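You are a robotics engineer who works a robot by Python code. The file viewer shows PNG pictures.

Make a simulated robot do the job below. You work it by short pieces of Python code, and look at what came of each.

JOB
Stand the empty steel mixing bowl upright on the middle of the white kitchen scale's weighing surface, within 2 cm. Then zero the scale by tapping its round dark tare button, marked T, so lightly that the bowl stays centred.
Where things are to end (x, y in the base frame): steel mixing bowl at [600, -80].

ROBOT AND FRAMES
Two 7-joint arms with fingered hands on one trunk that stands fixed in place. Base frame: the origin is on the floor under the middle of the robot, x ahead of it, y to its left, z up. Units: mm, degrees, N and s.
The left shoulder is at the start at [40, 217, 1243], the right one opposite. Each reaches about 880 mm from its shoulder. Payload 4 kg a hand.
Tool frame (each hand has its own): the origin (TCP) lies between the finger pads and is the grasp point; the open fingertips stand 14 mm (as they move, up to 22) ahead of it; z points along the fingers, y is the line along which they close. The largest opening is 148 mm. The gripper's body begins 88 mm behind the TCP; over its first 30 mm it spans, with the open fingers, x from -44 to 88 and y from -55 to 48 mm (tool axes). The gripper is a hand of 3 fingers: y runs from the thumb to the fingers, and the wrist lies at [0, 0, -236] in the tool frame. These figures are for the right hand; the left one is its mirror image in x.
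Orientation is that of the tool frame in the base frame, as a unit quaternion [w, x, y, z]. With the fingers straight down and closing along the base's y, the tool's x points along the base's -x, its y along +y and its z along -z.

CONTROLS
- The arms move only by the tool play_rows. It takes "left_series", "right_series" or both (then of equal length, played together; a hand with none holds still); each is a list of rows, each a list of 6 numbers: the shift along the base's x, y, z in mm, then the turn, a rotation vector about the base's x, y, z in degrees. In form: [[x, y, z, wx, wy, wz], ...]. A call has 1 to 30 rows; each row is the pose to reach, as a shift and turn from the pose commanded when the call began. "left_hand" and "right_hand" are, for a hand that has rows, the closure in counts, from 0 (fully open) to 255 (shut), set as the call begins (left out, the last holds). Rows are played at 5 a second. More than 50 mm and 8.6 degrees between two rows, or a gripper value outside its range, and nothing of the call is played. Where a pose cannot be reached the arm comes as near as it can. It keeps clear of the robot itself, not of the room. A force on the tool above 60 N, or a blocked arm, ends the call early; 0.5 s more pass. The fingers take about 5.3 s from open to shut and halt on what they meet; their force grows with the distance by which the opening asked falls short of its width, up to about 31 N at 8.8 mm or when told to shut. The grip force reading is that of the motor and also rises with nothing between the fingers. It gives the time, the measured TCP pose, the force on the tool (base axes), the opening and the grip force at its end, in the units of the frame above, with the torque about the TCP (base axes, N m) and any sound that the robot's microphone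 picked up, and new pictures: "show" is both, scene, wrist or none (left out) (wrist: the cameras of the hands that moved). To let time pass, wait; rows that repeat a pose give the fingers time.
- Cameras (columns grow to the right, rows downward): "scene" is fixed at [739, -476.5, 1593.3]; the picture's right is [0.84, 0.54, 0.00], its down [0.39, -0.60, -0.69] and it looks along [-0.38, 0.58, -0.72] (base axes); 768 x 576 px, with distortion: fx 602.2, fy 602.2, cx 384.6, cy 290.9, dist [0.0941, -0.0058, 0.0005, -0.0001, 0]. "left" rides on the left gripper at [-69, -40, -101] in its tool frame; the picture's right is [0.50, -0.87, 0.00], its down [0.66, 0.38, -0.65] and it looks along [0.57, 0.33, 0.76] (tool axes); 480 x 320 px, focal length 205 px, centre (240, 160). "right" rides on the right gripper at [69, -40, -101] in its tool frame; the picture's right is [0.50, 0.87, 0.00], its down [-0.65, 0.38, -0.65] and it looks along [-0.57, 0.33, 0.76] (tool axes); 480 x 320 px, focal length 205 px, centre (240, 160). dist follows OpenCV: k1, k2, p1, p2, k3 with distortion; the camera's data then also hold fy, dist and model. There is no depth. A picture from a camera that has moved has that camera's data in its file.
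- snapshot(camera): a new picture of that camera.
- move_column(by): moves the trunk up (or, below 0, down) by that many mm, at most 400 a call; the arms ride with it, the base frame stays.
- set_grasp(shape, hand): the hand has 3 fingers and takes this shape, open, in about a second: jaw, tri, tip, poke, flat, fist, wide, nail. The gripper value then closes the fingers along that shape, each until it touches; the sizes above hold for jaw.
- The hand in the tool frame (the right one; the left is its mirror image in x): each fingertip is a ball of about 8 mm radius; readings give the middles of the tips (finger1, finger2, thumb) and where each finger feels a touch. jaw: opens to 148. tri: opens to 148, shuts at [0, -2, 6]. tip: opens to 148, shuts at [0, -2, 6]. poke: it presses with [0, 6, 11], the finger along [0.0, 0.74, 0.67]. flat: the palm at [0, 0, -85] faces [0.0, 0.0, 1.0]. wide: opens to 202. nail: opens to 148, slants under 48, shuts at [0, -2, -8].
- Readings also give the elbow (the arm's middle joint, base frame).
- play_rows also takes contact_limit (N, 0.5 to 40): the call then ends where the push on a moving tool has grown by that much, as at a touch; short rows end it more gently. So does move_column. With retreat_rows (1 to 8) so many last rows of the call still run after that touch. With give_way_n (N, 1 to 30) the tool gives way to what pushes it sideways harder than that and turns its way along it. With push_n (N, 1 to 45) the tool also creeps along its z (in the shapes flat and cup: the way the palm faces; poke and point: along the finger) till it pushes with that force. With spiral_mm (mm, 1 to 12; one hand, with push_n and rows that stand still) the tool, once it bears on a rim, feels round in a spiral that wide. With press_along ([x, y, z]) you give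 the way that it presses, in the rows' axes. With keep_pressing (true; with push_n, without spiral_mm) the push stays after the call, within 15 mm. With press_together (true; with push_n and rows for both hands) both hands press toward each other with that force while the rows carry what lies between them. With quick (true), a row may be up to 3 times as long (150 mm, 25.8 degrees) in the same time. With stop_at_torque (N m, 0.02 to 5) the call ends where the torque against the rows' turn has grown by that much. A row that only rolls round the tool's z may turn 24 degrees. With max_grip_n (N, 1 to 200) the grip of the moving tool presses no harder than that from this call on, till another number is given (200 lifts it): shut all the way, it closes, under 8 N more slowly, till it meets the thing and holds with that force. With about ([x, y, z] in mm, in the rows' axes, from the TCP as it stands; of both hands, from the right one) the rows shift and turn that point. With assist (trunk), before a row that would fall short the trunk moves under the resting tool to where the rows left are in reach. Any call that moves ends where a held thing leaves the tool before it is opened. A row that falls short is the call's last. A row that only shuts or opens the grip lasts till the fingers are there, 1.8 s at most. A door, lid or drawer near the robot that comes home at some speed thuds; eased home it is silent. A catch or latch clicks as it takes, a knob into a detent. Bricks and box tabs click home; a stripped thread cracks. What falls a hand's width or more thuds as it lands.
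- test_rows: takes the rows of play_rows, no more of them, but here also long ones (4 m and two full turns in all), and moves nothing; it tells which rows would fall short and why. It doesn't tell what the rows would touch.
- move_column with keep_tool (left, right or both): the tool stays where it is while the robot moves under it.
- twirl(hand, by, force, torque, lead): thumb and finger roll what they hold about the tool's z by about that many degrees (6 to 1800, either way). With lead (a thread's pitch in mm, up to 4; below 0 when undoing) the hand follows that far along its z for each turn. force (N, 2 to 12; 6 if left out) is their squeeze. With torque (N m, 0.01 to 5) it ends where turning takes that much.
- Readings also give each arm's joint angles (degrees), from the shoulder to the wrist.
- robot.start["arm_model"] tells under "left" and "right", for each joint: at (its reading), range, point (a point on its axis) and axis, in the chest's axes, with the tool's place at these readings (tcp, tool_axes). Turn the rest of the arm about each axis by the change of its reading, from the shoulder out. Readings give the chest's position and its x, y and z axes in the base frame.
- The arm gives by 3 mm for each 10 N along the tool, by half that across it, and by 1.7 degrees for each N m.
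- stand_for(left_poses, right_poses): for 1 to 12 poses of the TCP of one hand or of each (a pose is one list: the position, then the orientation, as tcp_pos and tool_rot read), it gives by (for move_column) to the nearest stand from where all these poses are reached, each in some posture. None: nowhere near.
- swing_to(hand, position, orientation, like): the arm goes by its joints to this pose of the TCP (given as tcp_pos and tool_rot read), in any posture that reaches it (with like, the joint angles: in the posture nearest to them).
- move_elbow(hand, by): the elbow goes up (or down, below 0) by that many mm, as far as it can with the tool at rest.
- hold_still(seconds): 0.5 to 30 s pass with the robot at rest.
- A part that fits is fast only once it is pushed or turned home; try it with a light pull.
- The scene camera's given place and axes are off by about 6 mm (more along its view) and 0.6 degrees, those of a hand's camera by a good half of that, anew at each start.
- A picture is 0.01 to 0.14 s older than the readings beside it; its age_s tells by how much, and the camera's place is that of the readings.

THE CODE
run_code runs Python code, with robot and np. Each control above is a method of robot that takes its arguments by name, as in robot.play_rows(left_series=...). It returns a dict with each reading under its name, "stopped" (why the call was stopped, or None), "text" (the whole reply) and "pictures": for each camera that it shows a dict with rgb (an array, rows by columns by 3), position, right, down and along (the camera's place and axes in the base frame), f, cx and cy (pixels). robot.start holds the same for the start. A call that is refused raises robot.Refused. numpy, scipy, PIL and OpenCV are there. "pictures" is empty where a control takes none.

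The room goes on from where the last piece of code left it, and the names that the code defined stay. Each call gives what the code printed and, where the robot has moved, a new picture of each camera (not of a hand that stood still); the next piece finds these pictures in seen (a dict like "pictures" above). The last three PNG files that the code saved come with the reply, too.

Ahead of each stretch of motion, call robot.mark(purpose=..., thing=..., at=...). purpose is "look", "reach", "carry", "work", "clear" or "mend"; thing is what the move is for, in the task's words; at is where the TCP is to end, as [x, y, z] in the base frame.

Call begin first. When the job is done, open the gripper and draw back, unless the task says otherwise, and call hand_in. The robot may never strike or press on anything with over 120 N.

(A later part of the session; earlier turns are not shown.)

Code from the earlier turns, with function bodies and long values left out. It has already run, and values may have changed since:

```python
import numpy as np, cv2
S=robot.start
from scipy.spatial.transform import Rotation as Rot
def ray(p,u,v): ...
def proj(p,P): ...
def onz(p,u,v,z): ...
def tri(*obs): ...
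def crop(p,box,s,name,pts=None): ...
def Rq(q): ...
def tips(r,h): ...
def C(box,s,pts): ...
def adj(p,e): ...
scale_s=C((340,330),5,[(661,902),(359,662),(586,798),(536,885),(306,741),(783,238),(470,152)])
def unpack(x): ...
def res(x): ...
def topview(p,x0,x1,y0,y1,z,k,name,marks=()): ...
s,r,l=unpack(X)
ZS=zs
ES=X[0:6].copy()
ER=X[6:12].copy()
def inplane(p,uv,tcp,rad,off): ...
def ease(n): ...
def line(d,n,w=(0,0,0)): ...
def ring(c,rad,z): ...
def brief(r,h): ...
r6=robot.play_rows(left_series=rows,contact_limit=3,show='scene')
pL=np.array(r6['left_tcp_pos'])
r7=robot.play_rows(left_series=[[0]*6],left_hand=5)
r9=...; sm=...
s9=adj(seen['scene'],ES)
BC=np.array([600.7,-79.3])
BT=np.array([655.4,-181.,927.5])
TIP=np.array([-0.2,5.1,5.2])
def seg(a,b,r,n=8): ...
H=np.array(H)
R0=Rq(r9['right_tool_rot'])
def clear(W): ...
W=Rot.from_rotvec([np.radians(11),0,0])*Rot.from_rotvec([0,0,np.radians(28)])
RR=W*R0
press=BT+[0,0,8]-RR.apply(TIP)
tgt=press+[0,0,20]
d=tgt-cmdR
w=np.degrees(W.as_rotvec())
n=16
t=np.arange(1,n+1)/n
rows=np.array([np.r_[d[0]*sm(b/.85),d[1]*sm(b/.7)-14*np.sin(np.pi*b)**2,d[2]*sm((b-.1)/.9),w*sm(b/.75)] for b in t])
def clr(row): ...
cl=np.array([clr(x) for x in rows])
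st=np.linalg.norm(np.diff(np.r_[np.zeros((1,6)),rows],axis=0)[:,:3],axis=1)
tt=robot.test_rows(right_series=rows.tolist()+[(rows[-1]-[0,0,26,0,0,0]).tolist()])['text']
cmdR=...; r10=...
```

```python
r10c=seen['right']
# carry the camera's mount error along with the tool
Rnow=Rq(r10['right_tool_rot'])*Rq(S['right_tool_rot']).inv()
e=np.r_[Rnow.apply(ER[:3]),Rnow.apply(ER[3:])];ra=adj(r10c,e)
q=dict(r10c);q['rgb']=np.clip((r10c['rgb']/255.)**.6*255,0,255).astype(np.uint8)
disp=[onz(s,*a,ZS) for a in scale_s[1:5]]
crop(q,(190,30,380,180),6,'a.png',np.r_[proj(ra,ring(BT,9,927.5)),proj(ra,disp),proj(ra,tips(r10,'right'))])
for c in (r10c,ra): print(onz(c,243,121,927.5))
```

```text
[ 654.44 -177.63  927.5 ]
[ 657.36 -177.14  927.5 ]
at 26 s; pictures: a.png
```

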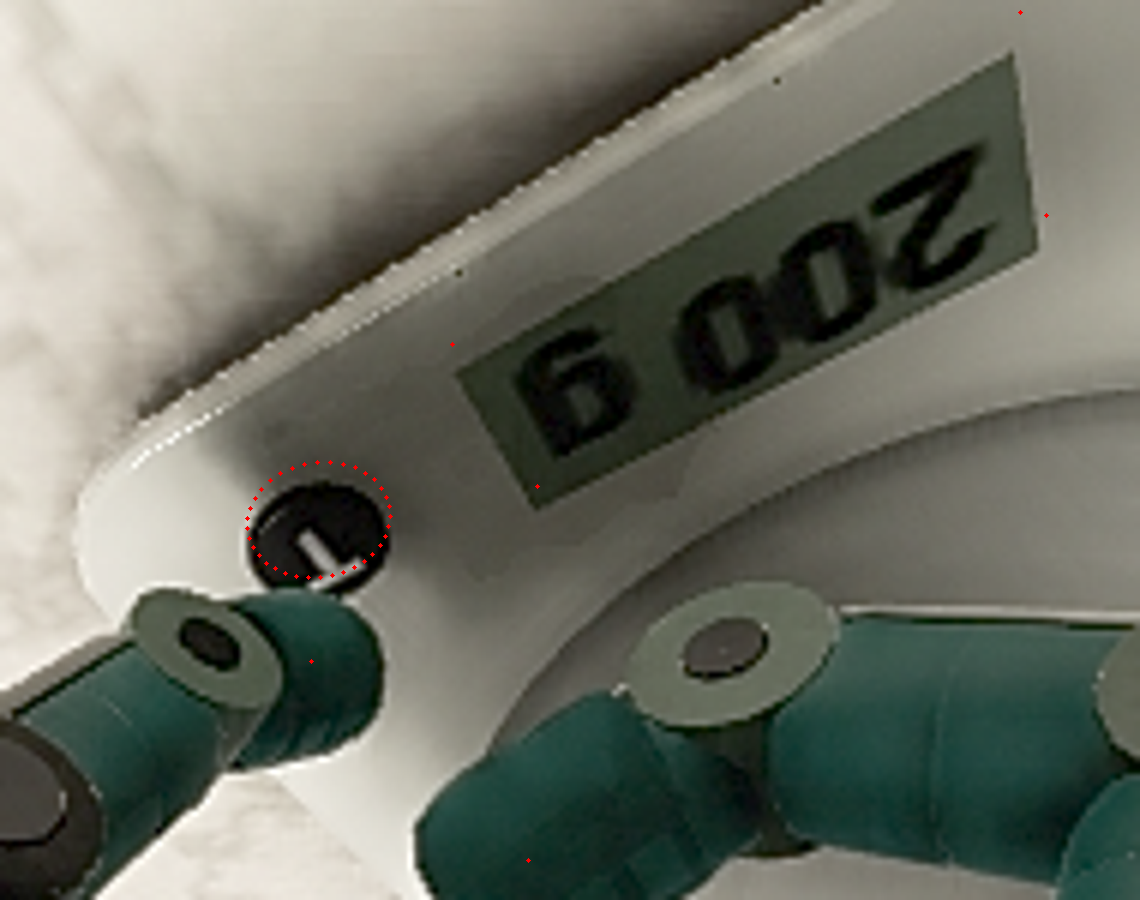

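```python
dx,dy=-0.9,6.4
rows=[[dx*.4,dy*.4,-3,0,0,0],[dx*.8,dy*.8,-7,0,0,0],[dx,dy,-11,0,0,0],[dx,dy,-14,0,0,0],[dx,dy,-16,0,0,0]]+[[dx,dy,-float(z),0,0,0] for z in np.arange(17,27,1.)]+[[0,0,8,0,0,0]]
robot.mark(purpose='work',thing='tare button',at=[655.4,-180.8,942.])
r11=robot.play_rows(right_series=rows,contact_limit=2.5,retreat_rows=1);brief(r11,'right');print(tips(r11,'right'))
```

```text
t 29.0 stopped None
   right_tcp_pos: [654.9, -188.7, 976.4]
   right_tool_rot: [0.024, -0.239, 0.966, 0.092]
   right_contact_force: [0.5, 0.1, 1.4]
   right_torque: [0.02, -0.02, 0.02]
   right_grip_width: 0.0
   right_grasp_force: 0.0
   right_shape: poke
   right_fingertips: [[16.1, 10.0, -33.3], [-16.2, 10.5, -31.9], [-0.1, -0.4, 6.2]]
   right_joint angles: [85.0, 22.9, -84.1, 49.9, -118.2, 102.2, 56.6]
   right_elbow: [386.2, -333.3, 1214.2]
   right joints allow a turn about the tool's z of: [120.0, -230.0]
   a touch in row 11; it went on from row 16
   heard: click
[[ 635.91 -193.69 1009.31]
 [ 664.25 -178.2  1010.93]
 [ 655.19 -187.83  970.25]]
at 29 s; pictures: scene, right
```

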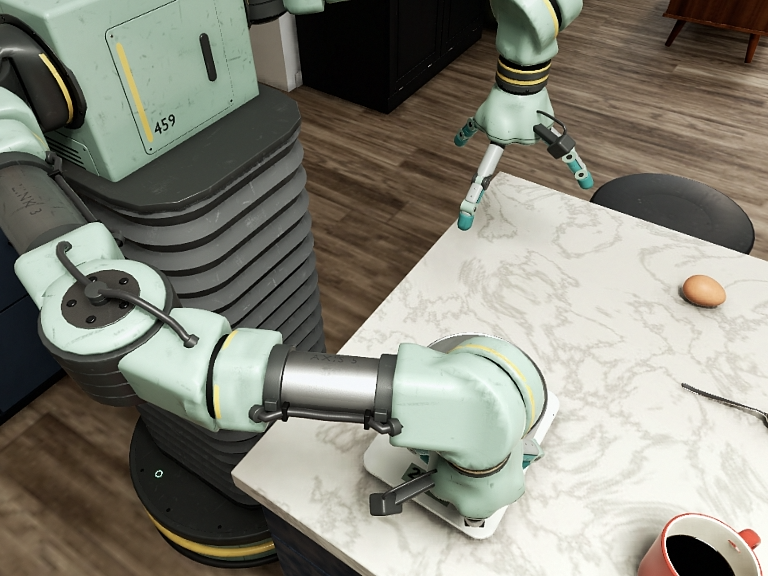

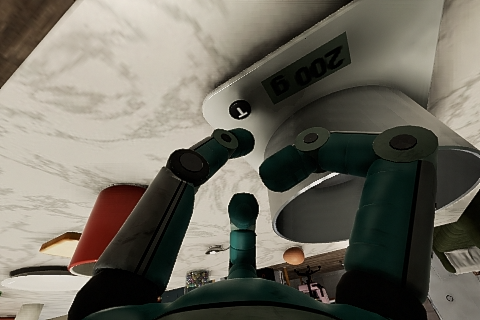

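```python
r12=robot.hold_still(seconds=1.5);brief(r12,'right')
q=dict(robot.snapshot(camera='right')['pictures']['right'])
q['rgb']=np.clip((q['rgb']/255.)**.6*255,0,255).astype(np.uint8)
crop(q,(190,20,380,170),5,'a.png')
```

```text
t 30.5 stopped None
   right_tcp_pos: [655.3, -188.7, 976.3]
   right_tool_rot: [0.023, -0.24, 0.966, 0.092]
   right_contact_force: [-0.6, 0.0, 0.2]
   right_mean force: [-0.02, 0.02, 0.16]
   right_torque: [-0.02, -0.01, -0.02]
   right_grip_width: 0.0
   right_grasp_force: 0.0
   right_shape: poke
   right_fingertips: [[16.1, 10.0, -33.3], [-16.2, 10.5, -31.9], [-0.1, -0.4, 6.2]]
   right_joint angles: [85.0, 22.9, -84.1, 49.8, -118.2, 102.3, 56.6]
   right_elbow: [386.2, -333.3, 1214.2]
at 30 s; pictures: scene, a.png
```

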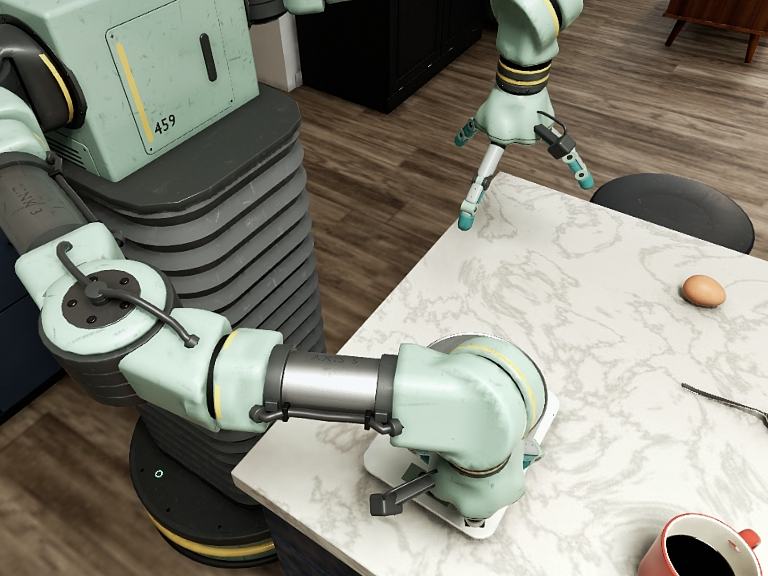

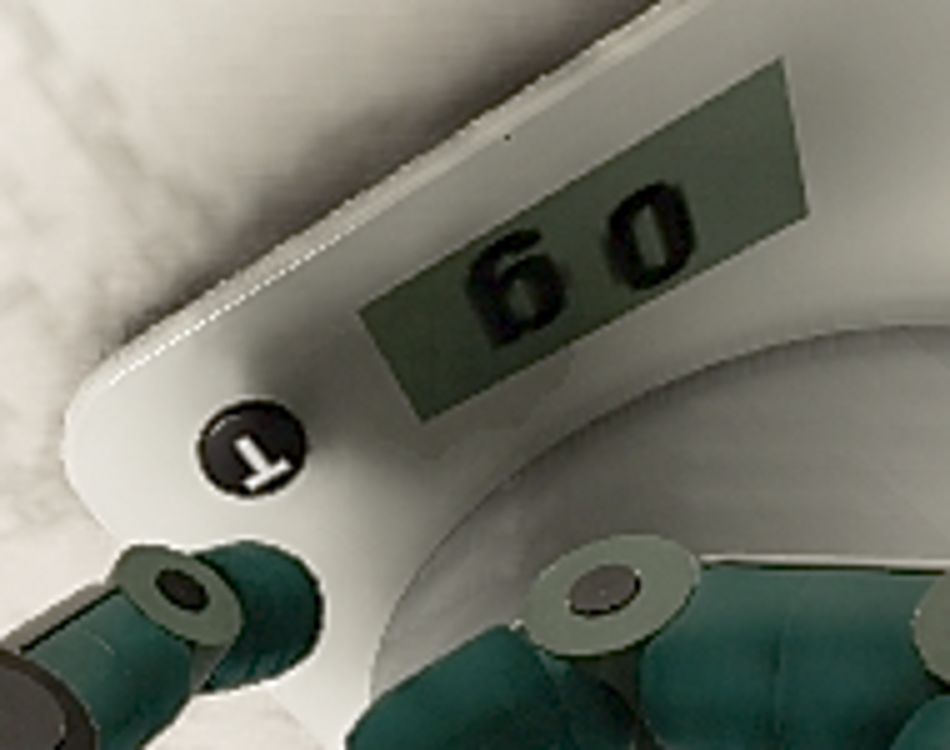

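```python
pR=np.array(r12['right_tcp_pos']);tgt=np.array([420.,-215.,1140.]);d=tgt-pR
n=13;t=np.arange(1,n+1)/n
rows=np.array([np.r_[d[0]*sm((b-.18)/.82),d[1]*sm(b/.5),d[2]*sm(b/.75),-w*sm((b-.25)/.75)] for b in t])
tt=robot.test_rows(right_series=rows.tolist())['text'];print(tt)
if tt.startswith('every row is in reach'):
    robot.mark(purpose='clear',thing='tare button',at=tgt.tolist())
    r13=robot.play_rows(right_series=rows.tolist());brief(r13,'right')
    r14=robot.set_grasp(shape='jaw',hand='right');brief(r14,'right')
    sf=adj(robot.snapshot(camera='scene')['pictures']['scene'],ES)
    crop(sf,(350,300,580,550),4,'a.png',np.r_[proj(sf,ring([600,-80],80.3,998.6)),proj(sf,ring(BT,9,927))])
```

```text
every row is in reach
right fingertips at the last pose, as now bent (base frame): [[405.0, -204.0, 1174.0], [437.0, -204.0, 1173.0], [421.0, -214.0, 1135.0]]
t 34.2 stopped None
   right_tcp_pos: [419.9, -213.8, 1141.7]
   right_tool_rot: [0.0, -0.001, 1.0, 0.001]
   right_contact_force: [0.5, 1.0, -0.5]
   right_torque: [0.05, 0.01, 0.01]
   right_grip_width: 0.0
   right_grasp_force: 0.1
   right_shape: poke
   right_fingertips: [[16.1, 10.0, -33.3], [-16.2, 10.5, -31.9], [-0.1, -0.4, 6.2]]
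   right_joint angles: [102.3, 46.2, -79.3, 115.9, -120.7, 130.2, 115.0]
   right_elbow: [307.3, -459.1, 1307.7]
   right joints allow a turn about the tool's z of: [80.0, -290.0]
t 35.1 stopped None
   right_tcp_pos: [419.9, -213.8, 1141.3]
   right_tool_rot: [0.0, -0.001, 1.0, 0.001]
   right_contact_force: [1.0, 0.3, 0.0]
   right_torque: [-0.01, -0.02, 0.01]
   right_grip_width: 143.8
   right_grasp_force: 0.1
   right_shape: jaw
   right_fingertips: [[68.5, 40.0, 5.9], [-69.7, 39.7, 5.9], [-0.1, -80.1, 7.0]]
   right_joint angles: [102.3, 46.2, -79.3, 115.9, -120.7, 130.2, 115.1]
   right_elbow: [307.8, -459.3, 1306.1]
at 35 s; pictures: scene, right, a.png
```

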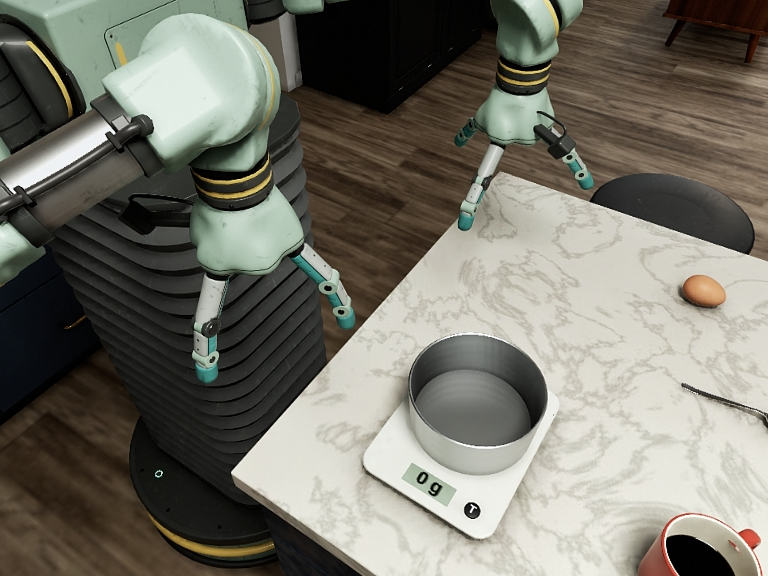

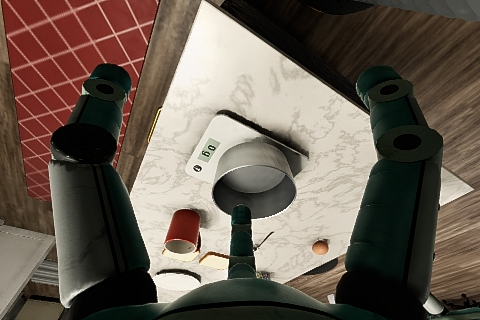

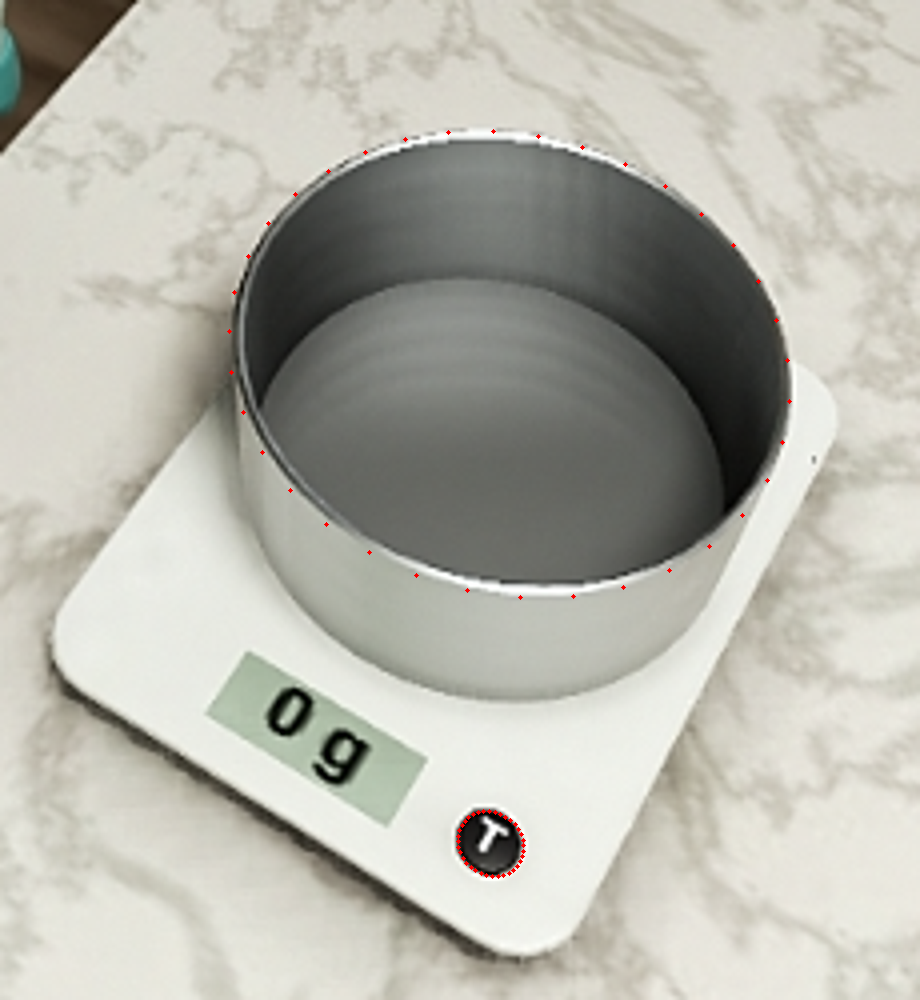

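Request:
hand_in()

```text
Handed in.
```

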